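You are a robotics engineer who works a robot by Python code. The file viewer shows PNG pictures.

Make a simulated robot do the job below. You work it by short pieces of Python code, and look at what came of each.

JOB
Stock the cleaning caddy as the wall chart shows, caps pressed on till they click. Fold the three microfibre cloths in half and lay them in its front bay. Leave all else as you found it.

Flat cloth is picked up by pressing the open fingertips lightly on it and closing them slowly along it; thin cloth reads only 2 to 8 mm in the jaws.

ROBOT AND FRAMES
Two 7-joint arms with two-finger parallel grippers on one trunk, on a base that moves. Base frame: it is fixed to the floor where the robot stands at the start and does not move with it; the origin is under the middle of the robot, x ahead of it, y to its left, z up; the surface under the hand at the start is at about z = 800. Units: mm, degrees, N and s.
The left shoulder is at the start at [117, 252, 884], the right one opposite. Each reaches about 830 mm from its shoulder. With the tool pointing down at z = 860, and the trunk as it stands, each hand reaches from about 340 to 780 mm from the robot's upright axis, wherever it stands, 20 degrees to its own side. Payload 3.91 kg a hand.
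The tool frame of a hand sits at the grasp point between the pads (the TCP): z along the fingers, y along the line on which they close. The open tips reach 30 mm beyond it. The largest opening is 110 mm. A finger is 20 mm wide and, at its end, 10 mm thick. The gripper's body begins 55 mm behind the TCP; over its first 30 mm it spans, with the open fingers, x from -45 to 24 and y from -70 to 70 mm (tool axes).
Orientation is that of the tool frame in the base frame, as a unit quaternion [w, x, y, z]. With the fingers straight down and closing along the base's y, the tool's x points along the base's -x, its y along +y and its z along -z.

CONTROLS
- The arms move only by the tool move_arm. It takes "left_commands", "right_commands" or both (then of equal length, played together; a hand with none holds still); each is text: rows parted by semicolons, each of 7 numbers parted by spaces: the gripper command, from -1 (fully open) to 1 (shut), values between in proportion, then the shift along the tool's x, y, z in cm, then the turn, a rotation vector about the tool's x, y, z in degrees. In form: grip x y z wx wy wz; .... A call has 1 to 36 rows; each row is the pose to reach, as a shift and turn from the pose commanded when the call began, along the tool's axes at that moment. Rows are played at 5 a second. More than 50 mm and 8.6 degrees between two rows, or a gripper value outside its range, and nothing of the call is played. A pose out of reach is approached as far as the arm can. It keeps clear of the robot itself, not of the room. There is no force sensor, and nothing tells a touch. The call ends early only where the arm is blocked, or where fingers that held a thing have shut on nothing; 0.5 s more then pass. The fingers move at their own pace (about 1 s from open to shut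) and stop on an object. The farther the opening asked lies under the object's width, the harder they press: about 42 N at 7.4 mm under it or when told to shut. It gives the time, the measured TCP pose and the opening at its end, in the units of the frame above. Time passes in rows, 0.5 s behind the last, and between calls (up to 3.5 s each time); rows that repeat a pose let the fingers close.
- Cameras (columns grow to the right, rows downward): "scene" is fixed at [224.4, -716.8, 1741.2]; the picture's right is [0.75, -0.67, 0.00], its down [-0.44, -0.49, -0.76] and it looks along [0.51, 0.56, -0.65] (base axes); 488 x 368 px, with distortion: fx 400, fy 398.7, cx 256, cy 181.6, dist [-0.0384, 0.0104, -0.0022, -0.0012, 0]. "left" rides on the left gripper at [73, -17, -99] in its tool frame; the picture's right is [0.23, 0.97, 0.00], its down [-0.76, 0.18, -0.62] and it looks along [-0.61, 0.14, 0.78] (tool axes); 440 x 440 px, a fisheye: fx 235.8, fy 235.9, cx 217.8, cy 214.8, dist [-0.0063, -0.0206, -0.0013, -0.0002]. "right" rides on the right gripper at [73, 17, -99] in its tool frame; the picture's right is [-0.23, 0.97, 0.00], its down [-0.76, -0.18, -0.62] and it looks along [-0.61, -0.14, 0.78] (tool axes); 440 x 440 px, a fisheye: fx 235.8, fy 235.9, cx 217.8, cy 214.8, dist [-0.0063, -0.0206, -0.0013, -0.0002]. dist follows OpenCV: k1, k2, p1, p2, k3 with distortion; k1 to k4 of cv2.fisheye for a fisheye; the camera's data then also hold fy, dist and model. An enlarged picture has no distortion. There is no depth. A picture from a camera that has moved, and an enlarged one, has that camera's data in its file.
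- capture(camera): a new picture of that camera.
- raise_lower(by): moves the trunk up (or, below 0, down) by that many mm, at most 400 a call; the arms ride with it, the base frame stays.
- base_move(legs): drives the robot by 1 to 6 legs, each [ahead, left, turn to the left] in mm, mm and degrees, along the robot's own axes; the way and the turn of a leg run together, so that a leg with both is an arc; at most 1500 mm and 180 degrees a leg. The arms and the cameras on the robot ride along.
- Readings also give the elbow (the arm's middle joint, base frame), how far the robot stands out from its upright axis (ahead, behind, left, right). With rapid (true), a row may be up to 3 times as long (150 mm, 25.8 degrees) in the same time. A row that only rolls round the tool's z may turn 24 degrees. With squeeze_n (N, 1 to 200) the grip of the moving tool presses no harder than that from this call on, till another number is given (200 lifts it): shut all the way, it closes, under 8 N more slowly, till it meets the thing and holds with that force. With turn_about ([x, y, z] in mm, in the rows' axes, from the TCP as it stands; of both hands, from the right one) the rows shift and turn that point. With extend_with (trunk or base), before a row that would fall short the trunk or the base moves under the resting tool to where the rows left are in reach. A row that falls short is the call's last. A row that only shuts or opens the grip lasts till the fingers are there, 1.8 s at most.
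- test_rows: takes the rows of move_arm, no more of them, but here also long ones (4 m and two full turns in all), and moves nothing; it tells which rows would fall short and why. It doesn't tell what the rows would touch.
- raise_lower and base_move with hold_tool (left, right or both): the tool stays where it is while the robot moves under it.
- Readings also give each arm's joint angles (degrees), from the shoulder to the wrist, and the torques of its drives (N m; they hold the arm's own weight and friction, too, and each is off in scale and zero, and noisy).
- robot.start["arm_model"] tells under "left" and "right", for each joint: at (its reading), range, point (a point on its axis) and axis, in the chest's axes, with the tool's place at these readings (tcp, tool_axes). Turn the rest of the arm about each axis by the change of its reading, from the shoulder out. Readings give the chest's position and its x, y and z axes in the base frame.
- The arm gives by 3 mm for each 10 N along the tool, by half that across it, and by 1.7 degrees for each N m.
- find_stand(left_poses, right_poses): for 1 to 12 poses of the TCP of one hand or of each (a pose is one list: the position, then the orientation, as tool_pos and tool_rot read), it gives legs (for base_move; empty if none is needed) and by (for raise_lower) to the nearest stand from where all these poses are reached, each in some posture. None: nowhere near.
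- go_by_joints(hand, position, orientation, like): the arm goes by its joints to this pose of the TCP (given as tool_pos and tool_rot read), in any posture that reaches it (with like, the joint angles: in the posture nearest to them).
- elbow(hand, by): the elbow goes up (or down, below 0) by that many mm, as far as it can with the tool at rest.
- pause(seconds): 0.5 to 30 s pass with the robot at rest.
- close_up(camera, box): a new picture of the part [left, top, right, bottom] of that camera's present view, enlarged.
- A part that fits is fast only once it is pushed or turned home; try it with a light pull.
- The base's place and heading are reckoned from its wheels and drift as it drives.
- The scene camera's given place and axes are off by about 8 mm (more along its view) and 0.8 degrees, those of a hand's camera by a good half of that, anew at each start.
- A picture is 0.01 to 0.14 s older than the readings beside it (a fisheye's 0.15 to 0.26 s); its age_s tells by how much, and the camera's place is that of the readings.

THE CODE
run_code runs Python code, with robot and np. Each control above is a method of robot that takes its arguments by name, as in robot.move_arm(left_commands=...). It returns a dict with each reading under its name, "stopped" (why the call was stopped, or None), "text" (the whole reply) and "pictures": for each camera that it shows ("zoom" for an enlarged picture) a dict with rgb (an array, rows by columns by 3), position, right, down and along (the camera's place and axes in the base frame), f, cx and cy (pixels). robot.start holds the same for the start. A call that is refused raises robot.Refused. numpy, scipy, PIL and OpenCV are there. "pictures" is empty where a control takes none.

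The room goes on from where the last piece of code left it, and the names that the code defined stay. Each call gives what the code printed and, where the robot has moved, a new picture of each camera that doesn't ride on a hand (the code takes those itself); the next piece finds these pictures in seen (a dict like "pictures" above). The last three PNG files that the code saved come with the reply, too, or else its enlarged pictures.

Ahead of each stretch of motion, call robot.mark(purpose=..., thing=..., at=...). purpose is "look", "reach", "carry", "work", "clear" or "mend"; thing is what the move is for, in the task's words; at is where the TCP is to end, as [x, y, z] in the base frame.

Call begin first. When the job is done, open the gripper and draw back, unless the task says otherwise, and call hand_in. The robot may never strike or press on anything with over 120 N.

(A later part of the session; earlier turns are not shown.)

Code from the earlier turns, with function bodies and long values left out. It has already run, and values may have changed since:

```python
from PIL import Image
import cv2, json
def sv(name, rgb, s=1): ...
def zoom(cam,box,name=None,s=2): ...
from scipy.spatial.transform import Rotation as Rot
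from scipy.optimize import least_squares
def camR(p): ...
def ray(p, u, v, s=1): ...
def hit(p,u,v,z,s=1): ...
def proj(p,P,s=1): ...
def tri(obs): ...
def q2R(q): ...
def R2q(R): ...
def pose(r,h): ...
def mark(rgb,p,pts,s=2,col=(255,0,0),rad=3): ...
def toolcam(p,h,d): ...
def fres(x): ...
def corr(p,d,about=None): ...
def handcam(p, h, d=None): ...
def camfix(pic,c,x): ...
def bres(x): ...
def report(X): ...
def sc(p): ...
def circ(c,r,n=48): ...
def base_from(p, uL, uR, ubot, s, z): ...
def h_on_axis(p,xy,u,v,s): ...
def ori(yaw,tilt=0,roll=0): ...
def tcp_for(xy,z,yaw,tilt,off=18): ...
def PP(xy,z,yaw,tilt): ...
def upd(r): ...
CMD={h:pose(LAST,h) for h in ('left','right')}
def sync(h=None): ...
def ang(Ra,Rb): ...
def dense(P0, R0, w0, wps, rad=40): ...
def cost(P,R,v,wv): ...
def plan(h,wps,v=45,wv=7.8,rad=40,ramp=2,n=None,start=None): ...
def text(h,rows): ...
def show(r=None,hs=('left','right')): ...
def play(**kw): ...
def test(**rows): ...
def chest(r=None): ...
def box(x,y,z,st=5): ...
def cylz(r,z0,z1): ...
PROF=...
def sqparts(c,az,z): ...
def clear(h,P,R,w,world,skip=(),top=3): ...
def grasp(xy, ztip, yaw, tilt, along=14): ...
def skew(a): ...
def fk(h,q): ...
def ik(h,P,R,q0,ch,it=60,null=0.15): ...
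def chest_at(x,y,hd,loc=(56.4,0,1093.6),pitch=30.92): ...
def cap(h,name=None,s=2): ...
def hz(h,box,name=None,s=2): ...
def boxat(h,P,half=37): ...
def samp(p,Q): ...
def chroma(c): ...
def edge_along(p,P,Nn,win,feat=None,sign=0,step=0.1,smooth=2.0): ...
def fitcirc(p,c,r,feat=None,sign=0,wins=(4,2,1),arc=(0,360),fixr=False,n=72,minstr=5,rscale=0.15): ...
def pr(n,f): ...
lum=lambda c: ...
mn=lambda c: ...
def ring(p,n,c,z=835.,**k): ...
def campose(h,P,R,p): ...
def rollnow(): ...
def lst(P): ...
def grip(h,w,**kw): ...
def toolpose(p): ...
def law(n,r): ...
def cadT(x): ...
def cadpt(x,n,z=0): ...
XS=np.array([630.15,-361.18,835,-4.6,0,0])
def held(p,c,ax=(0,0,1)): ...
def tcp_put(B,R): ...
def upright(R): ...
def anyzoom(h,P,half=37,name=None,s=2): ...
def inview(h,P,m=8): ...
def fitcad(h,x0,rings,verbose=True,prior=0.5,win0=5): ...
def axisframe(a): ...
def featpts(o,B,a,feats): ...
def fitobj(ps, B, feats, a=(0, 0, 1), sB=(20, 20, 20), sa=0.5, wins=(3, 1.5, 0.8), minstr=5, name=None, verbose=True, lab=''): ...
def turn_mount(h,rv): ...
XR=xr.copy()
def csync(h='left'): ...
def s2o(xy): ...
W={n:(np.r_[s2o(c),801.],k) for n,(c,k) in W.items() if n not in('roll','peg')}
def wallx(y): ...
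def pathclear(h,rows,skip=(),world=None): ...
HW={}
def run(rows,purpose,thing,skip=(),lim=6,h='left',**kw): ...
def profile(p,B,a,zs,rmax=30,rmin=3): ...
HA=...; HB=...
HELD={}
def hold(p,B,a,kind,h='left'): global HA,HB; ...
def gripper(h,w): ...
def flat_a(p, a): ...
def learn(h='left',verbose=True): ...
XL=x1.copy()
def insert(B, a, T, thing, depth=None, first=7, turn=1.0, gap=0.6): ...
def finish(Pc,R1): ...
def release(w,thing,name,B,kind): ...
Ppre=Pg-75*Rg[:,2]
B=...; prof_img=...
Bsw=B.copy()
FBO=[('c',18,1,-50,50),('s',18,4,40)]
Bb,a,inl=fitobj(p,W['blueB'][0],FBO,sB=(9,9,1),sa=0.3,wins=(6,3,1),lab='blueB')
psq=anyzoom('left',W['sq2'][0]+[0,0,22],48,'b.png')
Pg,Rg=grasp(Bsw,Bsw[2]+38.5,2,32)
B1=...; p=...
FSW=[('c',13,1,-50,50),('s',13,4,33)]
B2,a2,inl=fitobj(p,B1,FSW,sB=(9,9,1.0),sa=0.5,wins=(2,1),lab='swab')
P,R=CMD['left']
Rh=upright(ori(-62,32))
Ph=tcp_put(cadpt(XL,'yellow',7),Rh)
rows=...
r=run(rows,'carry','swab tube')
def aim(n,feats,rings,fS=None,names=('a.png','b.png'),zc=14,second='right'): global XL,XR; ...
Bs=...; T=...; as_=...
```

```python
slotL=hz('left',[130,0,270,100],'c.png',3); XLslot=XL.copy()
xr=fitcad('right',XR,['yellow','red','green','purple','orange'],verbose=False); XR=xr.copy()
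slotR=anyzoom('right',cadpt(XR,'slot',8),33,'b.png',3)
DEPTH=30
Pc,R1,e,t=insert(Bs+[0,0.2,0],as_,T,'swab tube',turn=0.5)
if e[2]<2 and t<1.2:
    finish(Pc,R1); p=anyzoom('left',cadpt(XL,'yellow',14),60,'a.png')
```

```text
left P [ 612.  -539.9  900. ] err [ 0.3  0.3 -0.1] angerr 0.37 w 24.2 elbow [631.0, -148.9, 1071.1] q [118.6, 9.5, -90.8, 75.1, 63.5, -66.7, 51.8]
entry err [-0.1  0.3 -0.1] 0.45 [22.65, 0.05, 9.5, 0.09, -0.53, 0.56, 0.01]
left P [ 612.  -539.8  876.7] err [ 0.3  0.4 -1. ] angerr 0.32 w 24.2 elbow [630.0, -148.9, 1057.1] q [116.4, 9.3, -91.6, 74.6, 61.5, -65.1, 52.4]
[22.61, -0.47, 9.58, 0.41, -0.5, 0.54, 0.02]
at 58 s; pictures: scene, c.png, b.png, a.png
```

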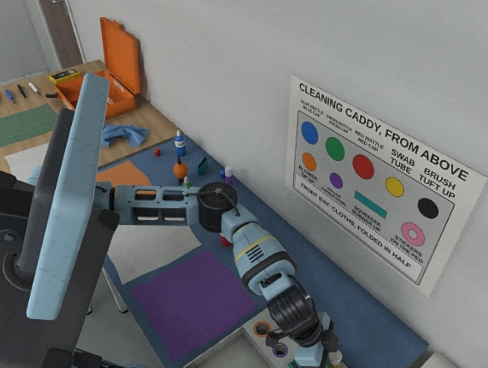

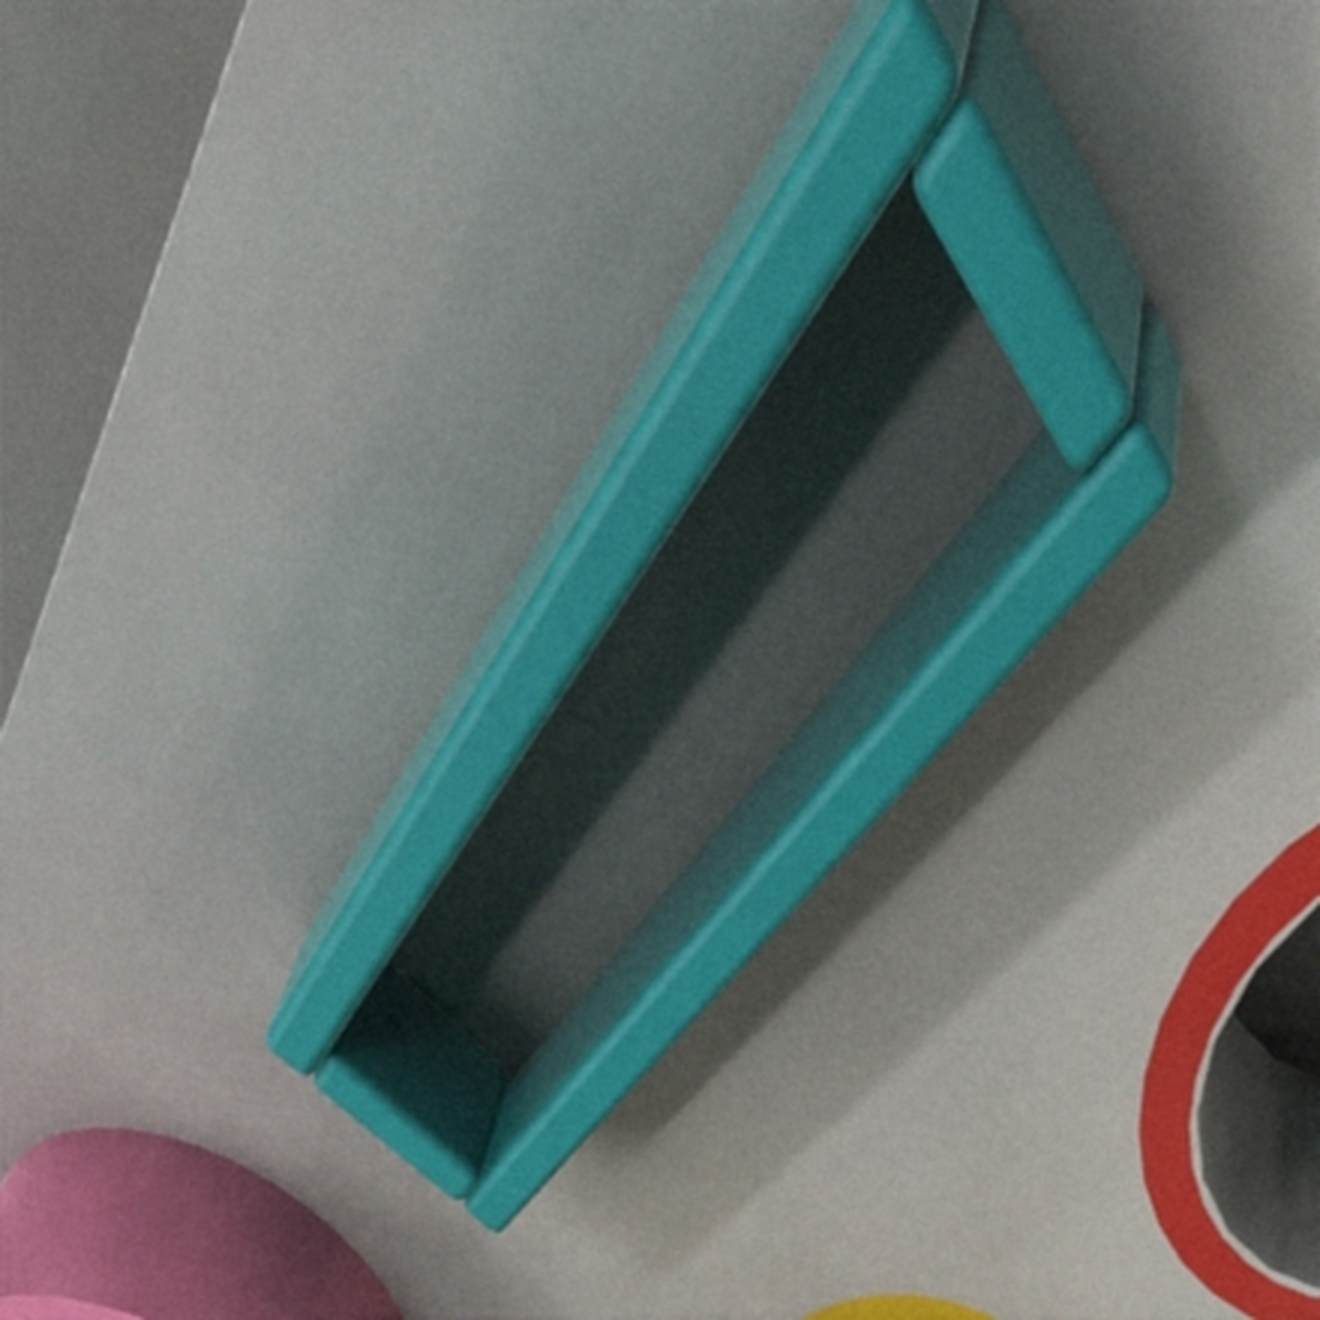

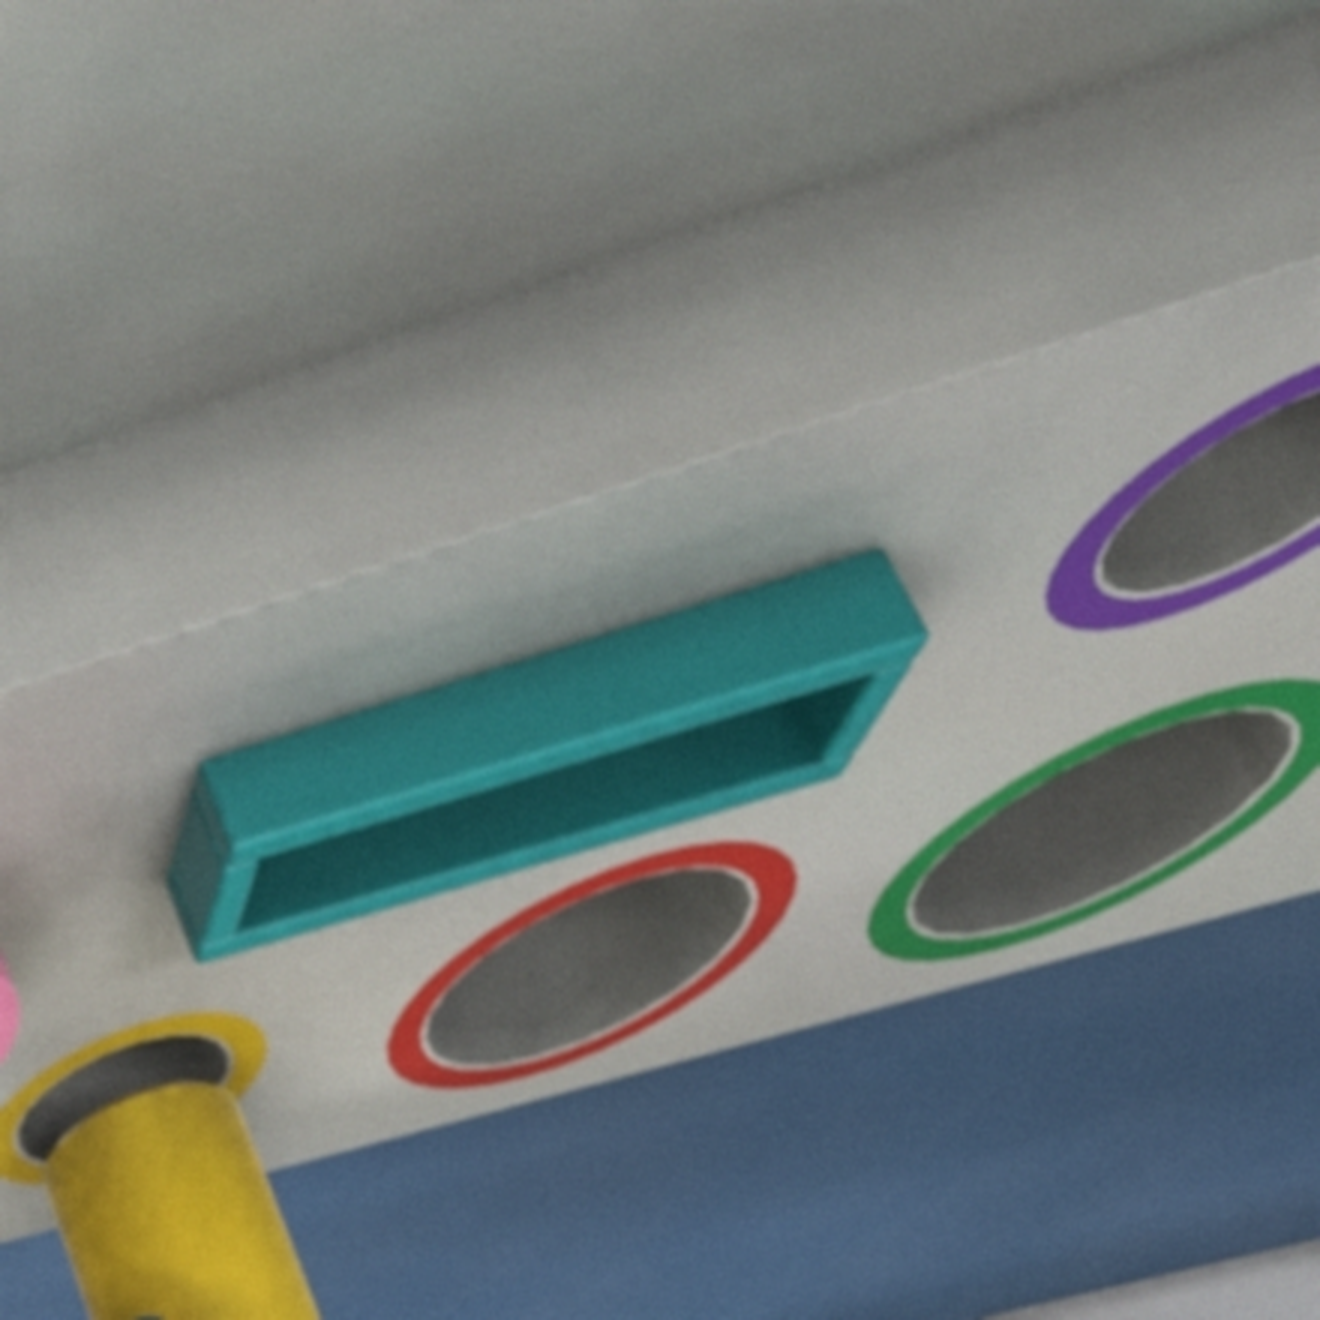

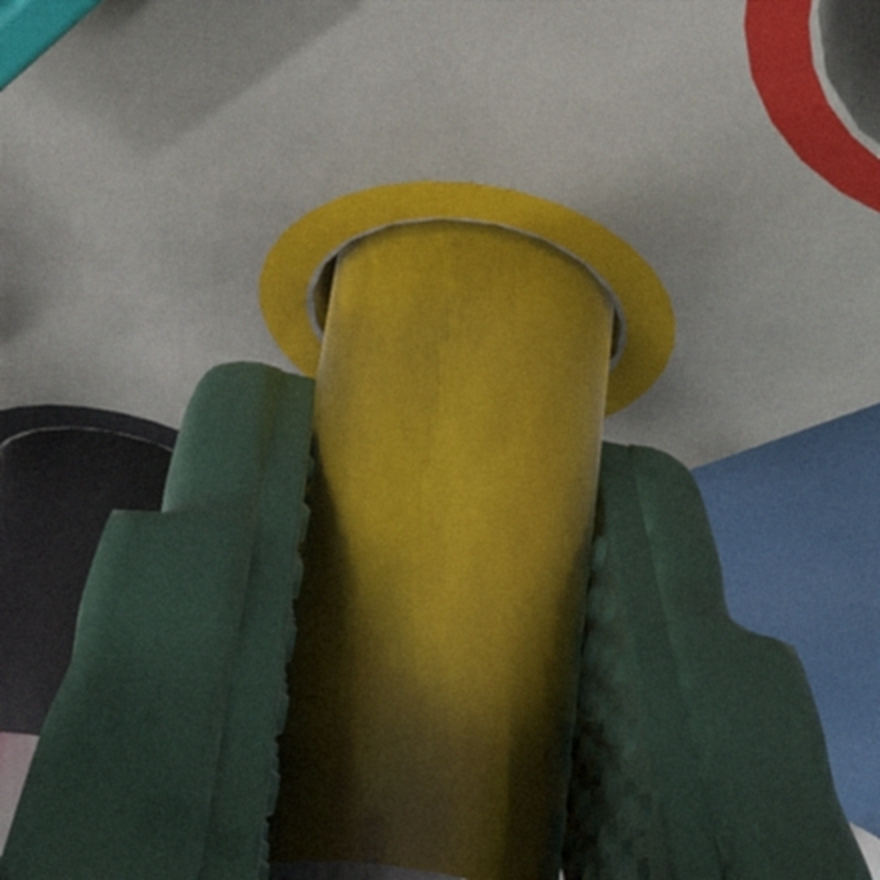

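```python
def incad(p,x):
    o,R=cadT(x); q=dict(p); q['position']=R.T@(np.array(p['position'])-o); q['right'],q['down'],q['along']=(R.T@camR(p)).T; return q
a_,b_=incad(slotL,XLslot),incad(slotR,XR)
for l,r_ in [((912,180),(874,672)),((1078,472),(822,762)),((332,1050),(262,857)),((479,1174),(239,931)),((1168,494),(839,774)),((268,1044),(231,846)),((497,1233),(200,962))]:
    print(tri([ray(a_,*l,3),ray(b_,*r_,3)]))
print('floor corner',hit(a_,503,1085,0,3),hit(a_,503,1085,0.5,3))
# squeegee
z0=799.6
a=hit(psq,409,215,z0,2); b=hit(psq,478,204,z0,2); c=hit(psq,671,609,z0,2); print(a,b,c,np.linalg.norm(a-b),np.linalg.norm(b-c),np.degrees(np.arctan2(*(c-b)[[1,0]])))
ZT=z0; print(h_on_axis(psq,b[:2],412,370,2),h_on_axis(psq,a[:2],333,388,2),h_on_axis(psq,c[:2],631,766,2))
for zz in (844,845): print([hit(psq,*uv,zz,2) for uv in [(331,434),(356,428),(600,814),(582,816)]])
```

```text
(array([ -66.6, -116.6,   13. ]), [0.1, 0.1])
(array([ -53.3, -116.5,   13.4]), [0.0, 0.0])
(array([ -66.9, -179.1,   13.2]), [0.1, 0.1])
(array([ -53.5, -178.9,   13.3]), [0.2, 0.2])
(array([ -49.4, -113.3,   13.2]), [0.2, 0.2])
(array([ -70.5, -183.1,   12.9]), [0.1, 0.1])
(array([ -49.4, -182.6,   13.4]), [0.2, 0.2])
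floor corner [ -53.1 -181.     0. ] [ -53.2 -180.6    0.5]
[840.9 230.7 799.6] [836.9 240.2 799.6] [888.2 266.2 799.6] 10.27294623210222 57.5057437864836 26.84906018064629
(np.float64(33.7), 0.7) (np.float64(35.4), 0.6) (np.float64(36.5), 0.7)
[array([840.3, 233.9, 844. ]), array([838.5, 237.1, 844. ]), array([892.3, 263.3, 844. ]), array([893.8, 260.3, 844. ])]
[array([839.5, 234.4, 845. ]), array([837.8, 237.6, 845. ]), array([891.1, 263.6, 845. ]), array([892.7, 260.6, 845. ])]
at 58 s; pictures: none, as the robot has not moved
```

```python
P,R=release(40,'swab tube','swab',cadpt(XL,'yellow',-30),'swab')
SQ=np.array([866.2,248.6,799.8]); AZ=26.1; W.update(sqparts(SQ[:2],AZ,799.8))
for n in ('blower','greenB','roller'): W[n]=(W[n][0]+[-0.8,-1.2,0],W[n][1])
Pg,Rg=grasp(SQ,SQ[2]+19.5,AZ,20,along=10); Ppre=Pg-55*Rg[:,2]
print(clear('left',Pg,Rg,30,W,['sq']))
rows=plan('left',[(P-45*R[:,2]+[0,0,12],R,40),(P-60*R[:,2]+[10,50,75],R,36),((790,-40,1000),ori(-18,24),32),(Ppre+[-12,-25,75],ori(22,20),32),(Ppre,Rg,32)],rad=200)
r=run(rows,'reach','squeegee',skip=['swab'])
if r:
    learn(); L10=cap('left','left.png')
    p=anyzoom('left',SQ+[0,0,22],50,'a.png',3)
```

```text
left P [ 611.5 -540.4  876.6] err [-0.2 -0.2 -1.1] angerr 0.33 w 40.2 elbow [630.0, -148.9, 1057.1] q [116.4, 9.3, -91.5, 74.5, 61.7, -64.9, 51.8]
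[(19, 'body', 'blower'), (25, 'cam', 'greenB'), (32, 'fing', 'blower')]
25 rows; every row is in reach | clear [(23, 'brush', 'fing', 0), (26, 'blower', 'body', 24), (27, 'roll', 'fing', 0), (28, 'sq0', 'fing', 24), (30, 'sq1', 'fing', 24)]
left P [842.9 237.8 902.1] err [-0.3  0.5 -0.5] angerr 0.21 w 31.2 elbow [514.1, 357.0, 1072.0] q [127.0, 111.7, -94.2, 103.3, 71.0, -82.0, 61.0]
learn [-0.   0.1 -0.1] [-0.01, 0.02, 0.0] left-over [-0.   0.6 -0.2] [-0.25, 0.08, -0.06]
at 64 s; pictures: scene, left.png, a.png
```

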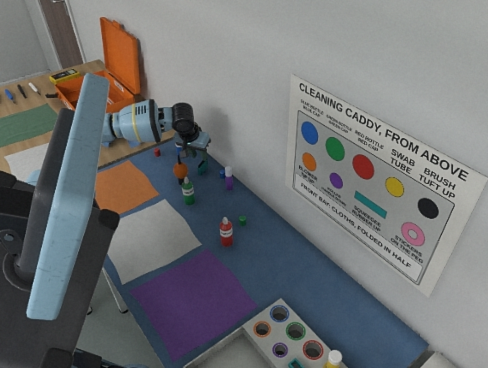

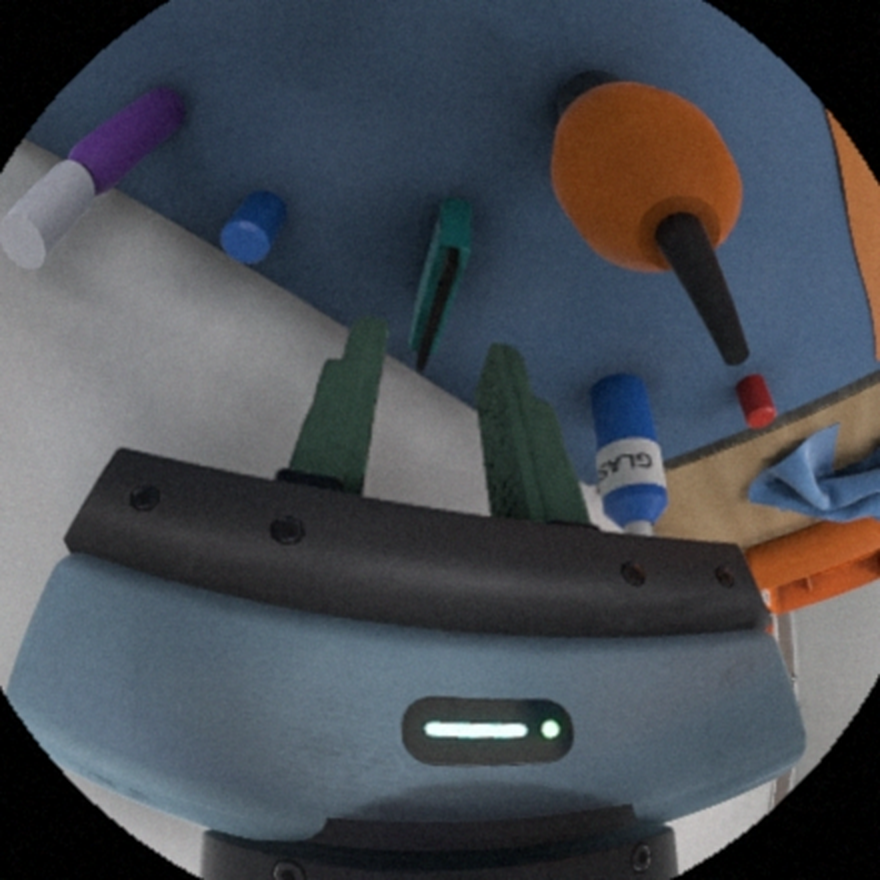

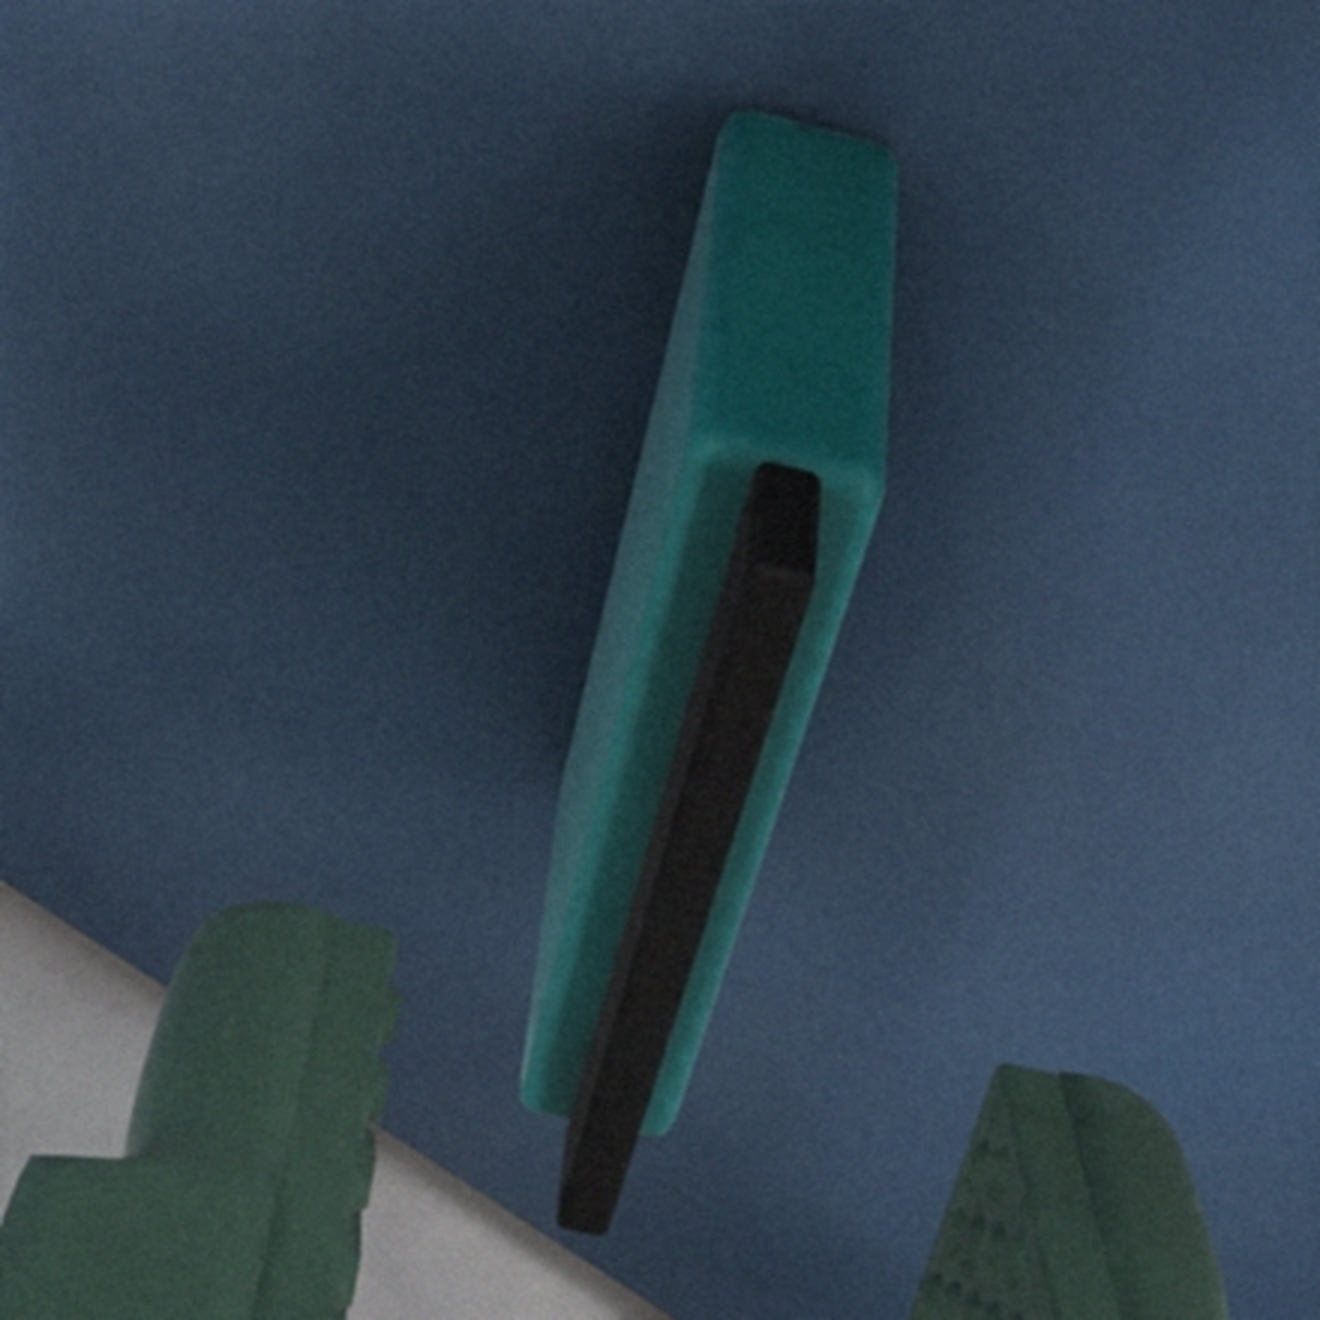

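```python
pts=[tri([ray(p,*a,3),ray(psq,*b,2)]) for a,b in [((752,566),(331,434)),((815,577),(356,428)),((558,1224),(582,816)),((607,1235),(600,814))]]
for t in pts: print(t)
print('bottom',hit(p,727,108,799.8,3),hit(p,898,145,799.8,3)); print('top',hit(p,519,1105,835.3,3),hit(p,668,1138,835.3,3),hit(p,695,437,835.3,3),hit(p,886,470,835.3,3))
bl=np.array([hit(p,*a,844.5,3) for a in [(752,566),(815,577),(558,1224),(607,1235)]]); print(bl)
c=bl.mean(0); d=bl[2:].mean(0)-bl[:2].mean(0); print(c,np.linalg.norm(d),np.degrees(np.arctan2(d[1],d[0])))
```

```text
(array([838.4, 234.6, 845.3]), [0.6, 0.6])
(array([836.8, 237.7, 845.2]), [0.7, 0.7])
(array([891.8, 260.6, 844.7]), [0.8, 0.8])
(array([889.8, 263.7, 845.1]), [0.8, 0.8])
bottom [840.1 230.8 799.8] [834.7 240.7 799.8]
top [891.2 255.8 835.3] [886.4 266.1 835.3] [839.4 230.7 835.3] [833.8 240.3 835.3]
[[838.2 234.7 844.5]
 [836.4 237.7 844.5]
 [890.7 260.2 844.5]
 [889.2 263.6 844.5]]
[863.7 249.  844.5] 58.600150758396225 25.97547769841928
at 64 s; pictures: none, as the robot has not moved
```

```python
SQ=np.array([863.4,248.6,799.8]); AZ=26.0; W.update(sqparts(SQ[:2],AZ,799.8)); psq2=p
Pg,Rg=grasp(SQ,SQ[2]+20,AZ,20,along=10)
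r=run(plan('left',[(Pg,Rg,28)],v=20),'reach','squeegee',skip=['sq'])
if r:
    p=anyzoom('left',SQ+[0,0,22],70,'a.png',2); psq3=p
    # is it still between the fingers? colour along the expected end face and blade
    e=np.array([np.cos(np.radians(AZ)),np.sin(np.radians(AZ)),0]); 
    c1,_=samp(p,np.array([SQ-30*e+[0,0,z] for z in (8,16,24)])); c2,_=samp(p,np.array([SQ+s_*e+[0,0,44.5] for s_ in (-20,0,20)])); print(c1,c2)
    if (c1[:,1]>c1[:,0]*1.6).all() and (c2.max(1)<55).all():
        r=grip('left',0); psq4=anyzoom('left',SQ+[0,0,22],70,'b.png',3)
```

```text
5 rows; every row is in reach | clear [(17, 'blower', 'body', 4), (23, 'greenB', 'cam', 2)]
left P [857.1 245.7 851.2] err [-0.2  0.1 -0.2] angerr 0.23 w 28.2 elbow [523.8, 350.9, 1074.1] q [123.9, 109.5, -101.1, 98.6, 70.0, -72.0, 61.7]
[[18.9 66.1 68.5]
 [20.8 72.9 74.4]
 [21.3 74.  74.6]] [[18.4 15.8 18. ]
 [20.4 19.3 19. ]
 [28.3 28.4 27.5]]
left P [857.1 245.6 851.3] err [-0.2 -0.  -0.1] angerr 0.23 w 10.6 elbow [524.0, 350.9, 1070.8] q [125.6, 109.6, -102.2, 98.6, 69.5, -72.5, 61.6]
at 66 s; pictures: scene, a.png, b.png
```

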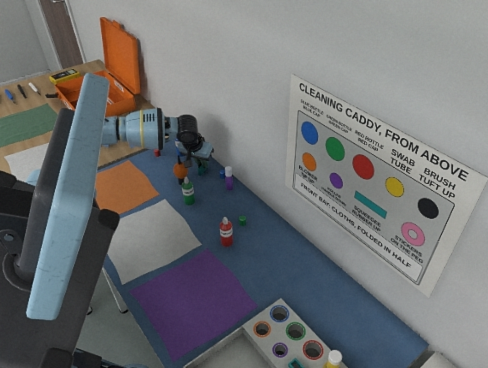

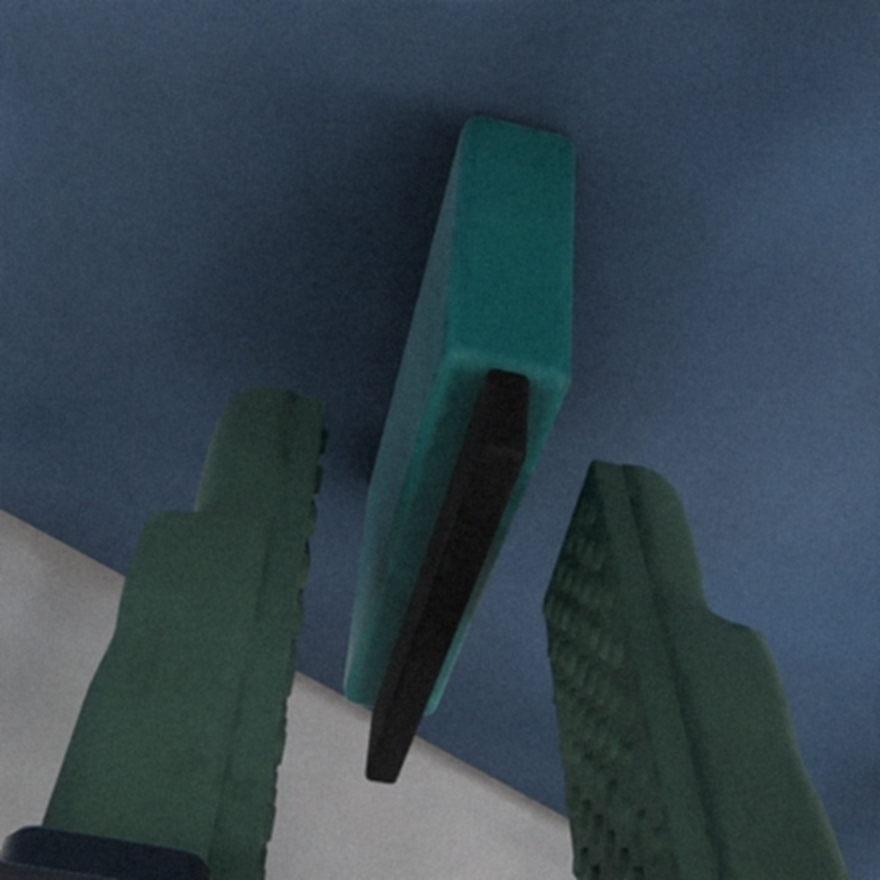

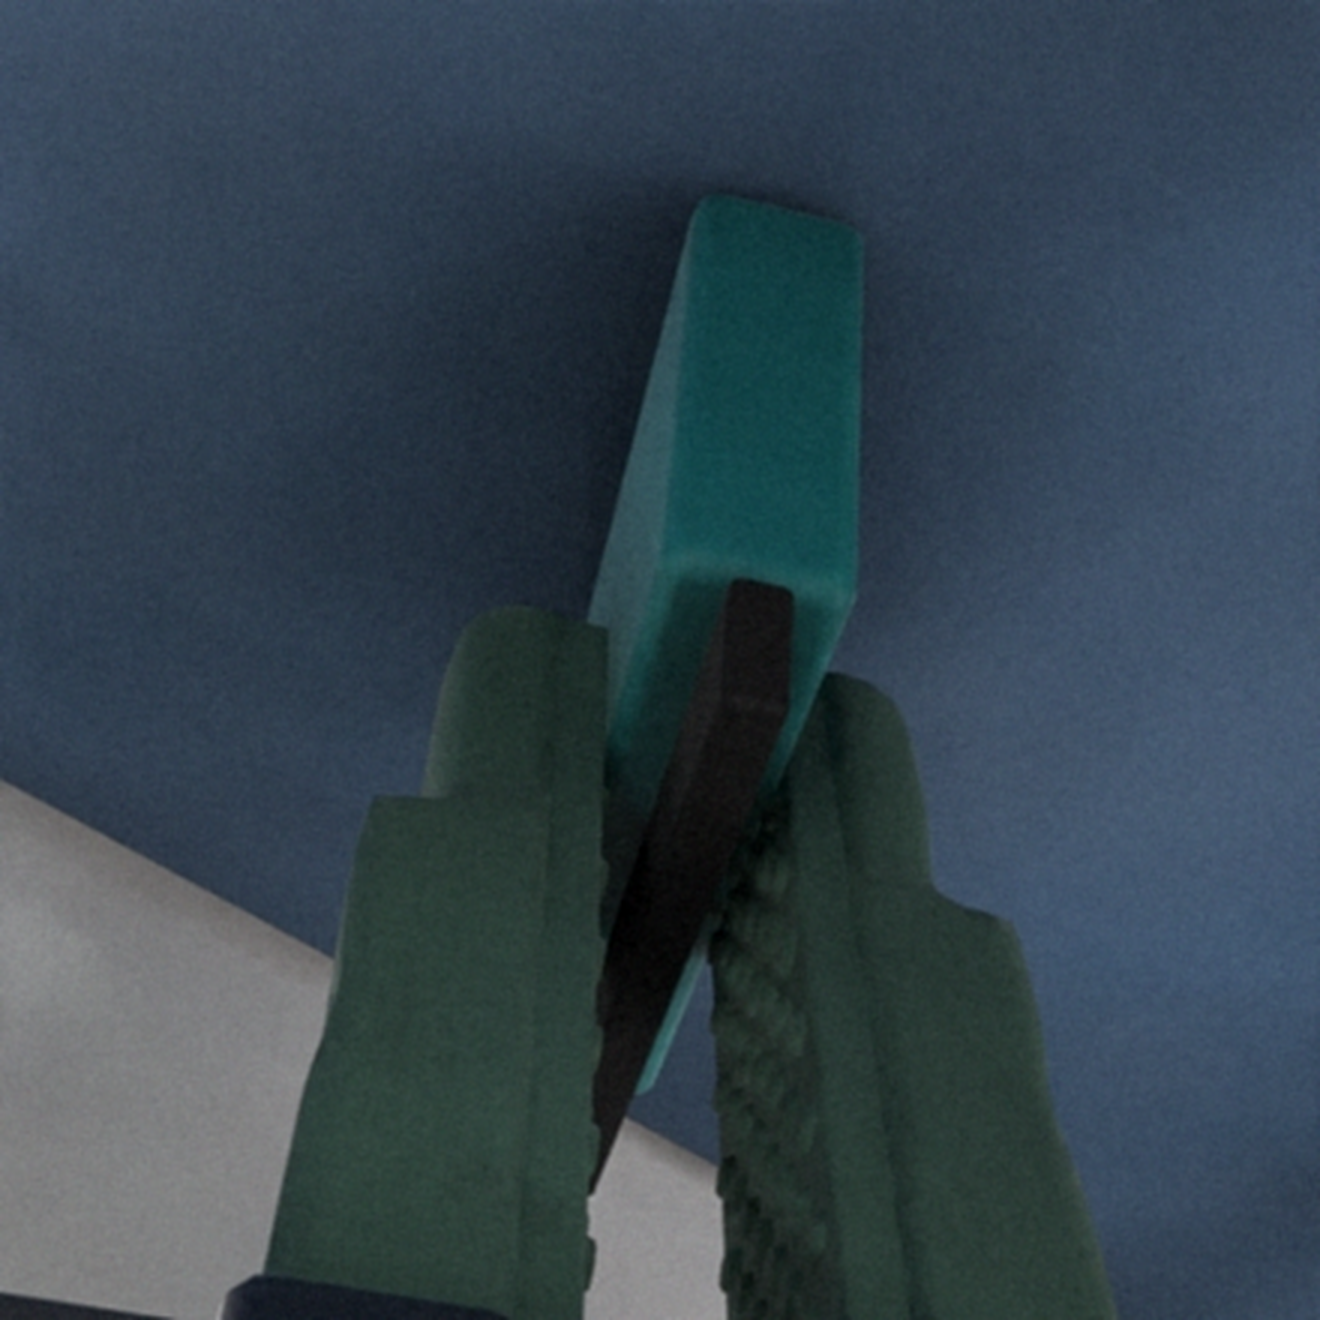

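```python
def boxsil(o,B,Rb,dims,rho,sel=None):
    # silhouette edges of a box with rounded edges; B = centre of its foot; returns points and outward normals
    L,Wd,H=dims; hs=np.array([L/2,Wd/2,H/2]); c=B+Rb@np.array([0,0,H/2]); ol=Rb.T@(o-c); Ps=[];Ms=[];ids=[];keys=[]
    for k in range(3):
        i,j=[m for m in range(3) if m!=k]
        for si in(-1,1):
            for sj in(-1,1):
                key=(k,si,sj)
                if sel is None:
                    if (ol[i]*si>hs[i])==(ol[j]*sj>hs[j]): continue
                elif key not in sel: continue
                t=np.linspace(-hs[k]+2.5,hs[k]-2.5,[30,8,20][k]); Q=np.zeros((len(t),3)); Q[:,k]=t; Q[:,i]=si*(hs[i]-rho); Q[:,j]=sj*(hs[j]-rho)
                T=np.eye(3)[k]; N=np.zeros(3); N[i]=si;N[j]=sj; M=np.cross(Q-ol,T); M/=np.linalg.norm(M,axis=1)[:,None]; M*=np.sign(M@N)[:,None]
                Ps.append((Q+rho*M)@Rb.T+c); Ms.append(M@Rb.T); keys.append(key); ids+=[len(keys)-1]*len(t)
    return np.vstack(Ps),np.vstack(Ms),np.array(ids),keys
teal=lambda c:(c[...,1]-c[...,0])/(c[...,1]+c[...,0]+10)*100-(c[...,2]-c[...,1])/(c[...,1]+c[...,2]+10)*150
def fitbox(ps,B,Rb,dims,sB=(3,3,0.5),sr=(0.3,0.3,1),sd=0.01,rho=1.5,wins=(2,1,0.6),name=None,feat=None,lab=''):
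    x=np.zeros(9); B=np.array(B,float)
    un=lambda x:(B+x[:3],Rb@Rot.from_rotvec(np.radians(x[3:6])).as_matrix(),np.array(dims)+x[6:])
    sels=[boxsil(np.array(p['position']),B,Rb,dims,rho)[3] for p in ps]
    for win in wins:
        D=[]
        for p,sel in zip(ps,sels):
            o=np.array(p['position'],float); P,M,ids,keys=boxsil(o,*un(x),rho,sel)
            t,s_,good=edge_along(p,P,M,win,feat,-1 if feat else 0); good&=s_>6
            ci,_=samp(p,P+(t[:,None]-0.6)*M); co,_=samp(p,P+(t[:,None]+0.6)*M); good&=(teal(ci)>teal(co)+6)&(teal(ci)>15)
            d=P+t[:,None]*M-o; d/=np.linalg.norm(d,axis=1)[:,None]; D.append((o,sel,d,good,ids))
        def res(x,raw=False):
            out=[]
            for o,sel,d,good,ids in D:
                P,M,_,_=boxsil(o,*un(x),rho,sel); Q=o+d*((P-o)*d).sum(1)[:,None]; out.append(((Q-P)*M).sum(1)[good])
            return out if raw else np.concatenate(out)
        for fs in (win/3,0.15):
            def rr(x):
                e=res(x)/fs; return np.r_[np.sign(e)*np.sqrt(np.log1p(e*e))*0.35,x[:3]/np.array(sB),x[3:6]/np.array(sr),x[6:]/sd]
            x=least_squares(rr,x).x
    Bn,Rn,dn=un(x)
    print(lab,np.round(Bn,2).tolist(),'az %.2f'%np.degrees(np.arctan2(Rn[1,0],Rn[0,0])),'lean',np.round(np.degrees(Rn[:2,2]),2).tolist(),np.round(dn,2).tolist())
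    for (o,sel,d,good,ids),e in zip(D,res(x,True)): print('   ',' '.join('%s %d:%+.2f'%(sel[k],(np.abs(e[ids[good]==k])<0.3).sum(),np.median(e[ids[good]==k]) if (ids[good]==k).any() else 9) for k in range(len(sel))))
    if name: Image.fromarray(np.hstack([mark(p['rgb'],p,boxsil(np.array(p['position']),Bn,Rn,dn,rho,sel)[0],2,(255,255,0),1)[:744] for p,sel in zip(ps,sels)])).save(name)
    return Bn,Rn,dn
Rz_=lambda a:Rot.from_euler('z',a,degrees=True).as_matrix()
Bq,Rq,DQ=fitbox([psq2,psq3],SQ,Rz_(AZ),(60,12,36),sB=(3,3,1),sd=1.0,name='a.png',lab='free')
Bq,Rq,_=fitbox([psq4],Bq,Rq,DQ,sB=(1,1,0.3),sr=(1,0.2,1),name='b.png',lab='held')
```

```text
free [863.9, 248.78, 799.16] az 26.08 lean [-0.02, 0.09] [59.44, 11.96, 35.29]
    (0, -1, -1) 14:+0.00 (0, 1, 1) 22:+0.23 (1, -1, -1) 8:+0.07 (1, 1, 1) 2:-0.06 (2, -1, 1) 20:+0.07 (2, 1, -1) 17:-0.02
    (0, -1, -1) 5:+0.02 (0, 1, 1) 18:-0.11 (1, -1, -1) 8:-0.04 (1, 1, 1) 0:-0.46 (2, -1, 1) 20:-0.10 (2, 1, -1) 2:+0.03
held [864.98, 249.58, 799.25] az 26.21 lean [-0.15, 0.41] [59.44, 11.96, 35.29]
    (0, -1, -1) 9:-0.01 (0, 1, 1) 13:+0.02 (1, -1, -1) 7:-0.04 (1, 1, 1) 0:+9.00 (2, -1, 1) 19:-0.02 (2, 1, -1) 1:-0.13
at 66 s; pictures: a.png, b.png
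```

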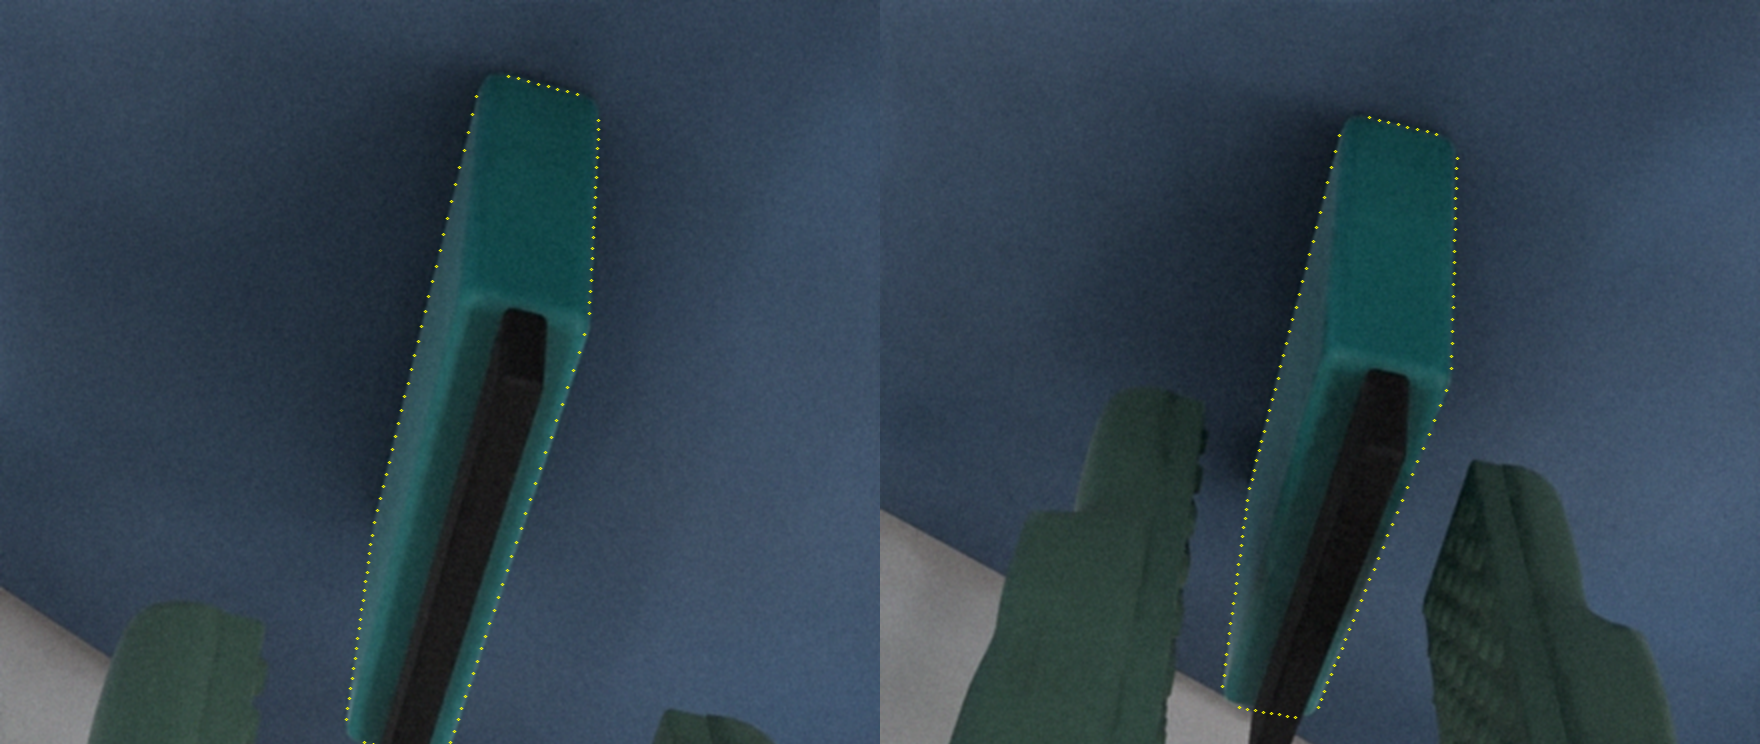

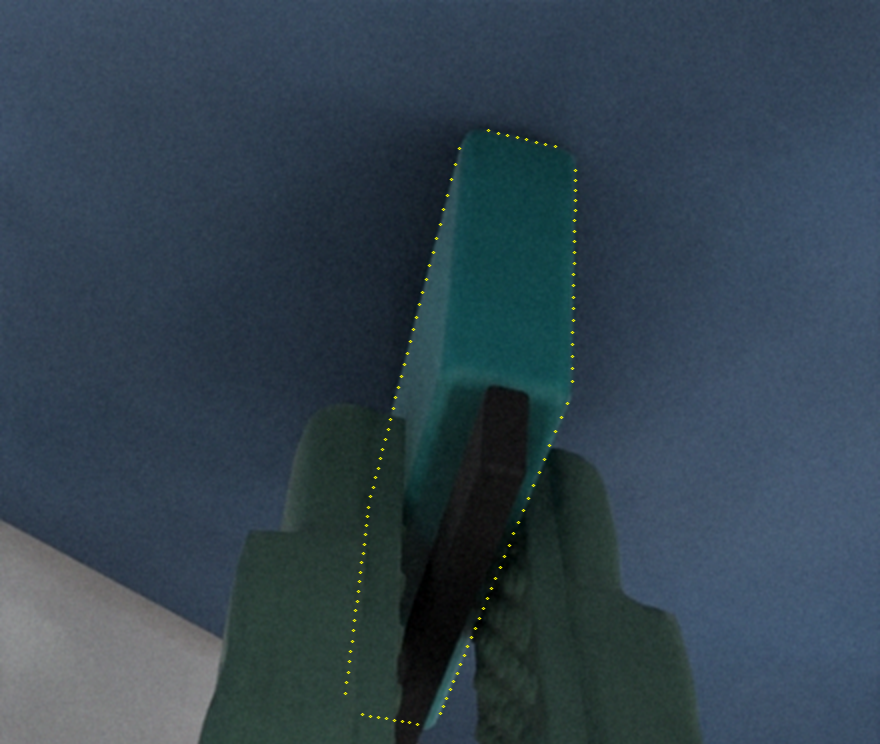

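```python
DQ=np.array([60,12,35.5]); p=psq4
HB,HA=held(p,Bq,Rq[:,2]); HRq=p['R'].T@Rq
HELD['left']=HB+box((-30,30),(-6,6),(0,45),6)@HRq.T; HW['left']=11
for k in range(5): W.pop('sq%d'%k)
P,R=CMD['left']
Rh=Rz_(XL[3]-90)@HRq.T; Ph=tcp_put(cadpt(XL,'slot',13.5+7),Rh)
rows=plan('left',[(P+[0,0,60],R,0),(P+[-15,-30,150],R,0),((780,-60,1000),ori(-35,20),0),(Ph+[20,50,70],Rh,0),(Ph+[0,0,25],Rh,0),(Ph,Rh,0)],rad=200)
r=run(rows,'carry','squeegee')
if r:
    learn(); L11=cap('left','left.png')
    x1=fitcad('left',XL,['yellow','red','green','purple','orange']); XL=x1.copy()
    p=anyzoom('left',cadpt(XL,'slot',25),75)
    Bq2,Rq2,_=fitbox([p],p['P']+p['R']@HB,p['R']@HRq,DQ,sB=(1,1,0.3),sr=(0.5,0.2,0.5),wins=(1,0.6),name='a.png',lab='held')
    o,Rc=cadT(XL); print('left says',Rc.T@(Bq2-cadpt(XL,'slot')),'by hand pose',Rc.T@(p['P']+p['R']@HB-cadpt(XL,'slot')))
    XR=fitcad('right',XR,['yellow','red','green','purple','orange'],verbose=False); print(XR)
    pz=anyzoom('right',cadpt(XR,'slot',25),37); o2,Rc2=cadT(XR)
    Bq3,Rq3,_=fitbox([pz],cadpt(XR,'slot')+Rc2@Rc.T@(Bq2-cadpt(XL,'slot')),Rc2@Rc.T@Rq2,DQ,sB=(0.3,3,2),sr=(0.3,1,0.3),name='b.png',lab='right')
    print('right says',Rc2.T@(Bq3-cadpt(XR,'slot')))
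```

```text
27 rows; every row is in reach | clear [(21, 'blower', 'body', 0), (26, 'greenB', 'cam', 0), (29, 'roll', 'held', 26), (32, 'swab', 'fing', 25), (43, 'peg', 'held', 24)]
left P [ 559.5 -501.6  909.6] err [ 0.1 -0.1 -1.1] angerr 0.39 w 10.6 elbow [640.0, -137.3, 1081.0] q [120.1, 12.1, -88.3, 79.4, 83.7, -71.9, 14.9]
learn [-0.1  0.  -0.1] [0.01, 0.01, -0.0] left-over [-0.3  0.1 -0.6] [-0.16, 0.26, 0.08]
  yellow 613.10 -544.24 838.50 r 18.80 n 71 rms 0.05
  red 618.67 -485.57 838.57 r 23.69 n 96 rms 0.04
  green 624.13 -426.77 838.65 r 23.67 n 96 rms 0.04
  purple 564.21 -434.01 838.50 r 17.81 n 96 rms 0.02
left caddy [630.89, -367.44, 836.63, -5.34, 0.15, -0.09] rms 0.07 ['yellow', 'red', 'green', 'purple']
held [558.15, -510.42, 858.15] az -95.61 lean [-0.03, 0.16] [60.0, 12.0, 35.5]
    (0, -1, -1) 11:-0.04 (0, 1, 1) 11:-0.05 (1, -1, -1) 8:-0.01 (1, 1, 1) 0:+9.00 (2, -1, 1) 17:-0.03 (2, 1, -1) 0:+9.00
left says [ 0.9 -1.1 22. ] by hand pose [ 0.9 -0.6 22. ]
[ 638.7 -364.1  838.2   -5.2    0.1   -0.2]
right [566.45, -506.97, 860.32] az -95.66 lean [-0.09, 0.21] [60.0, 12.0, 35.5]
    (0, -1, -1) 2:-0.08 (0, 1, 1) 0:+9.00 (1, -1, 1) 4:-0.02 (1, 1, -1) 8:+0.02 (2, -1, -1) 17:-0.21 (2, 1, 1) 20:-0.09
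right says [ 1.  -0.8 22.5]
at 72 s; pictures: scene, left.png, a.png, b.png
```

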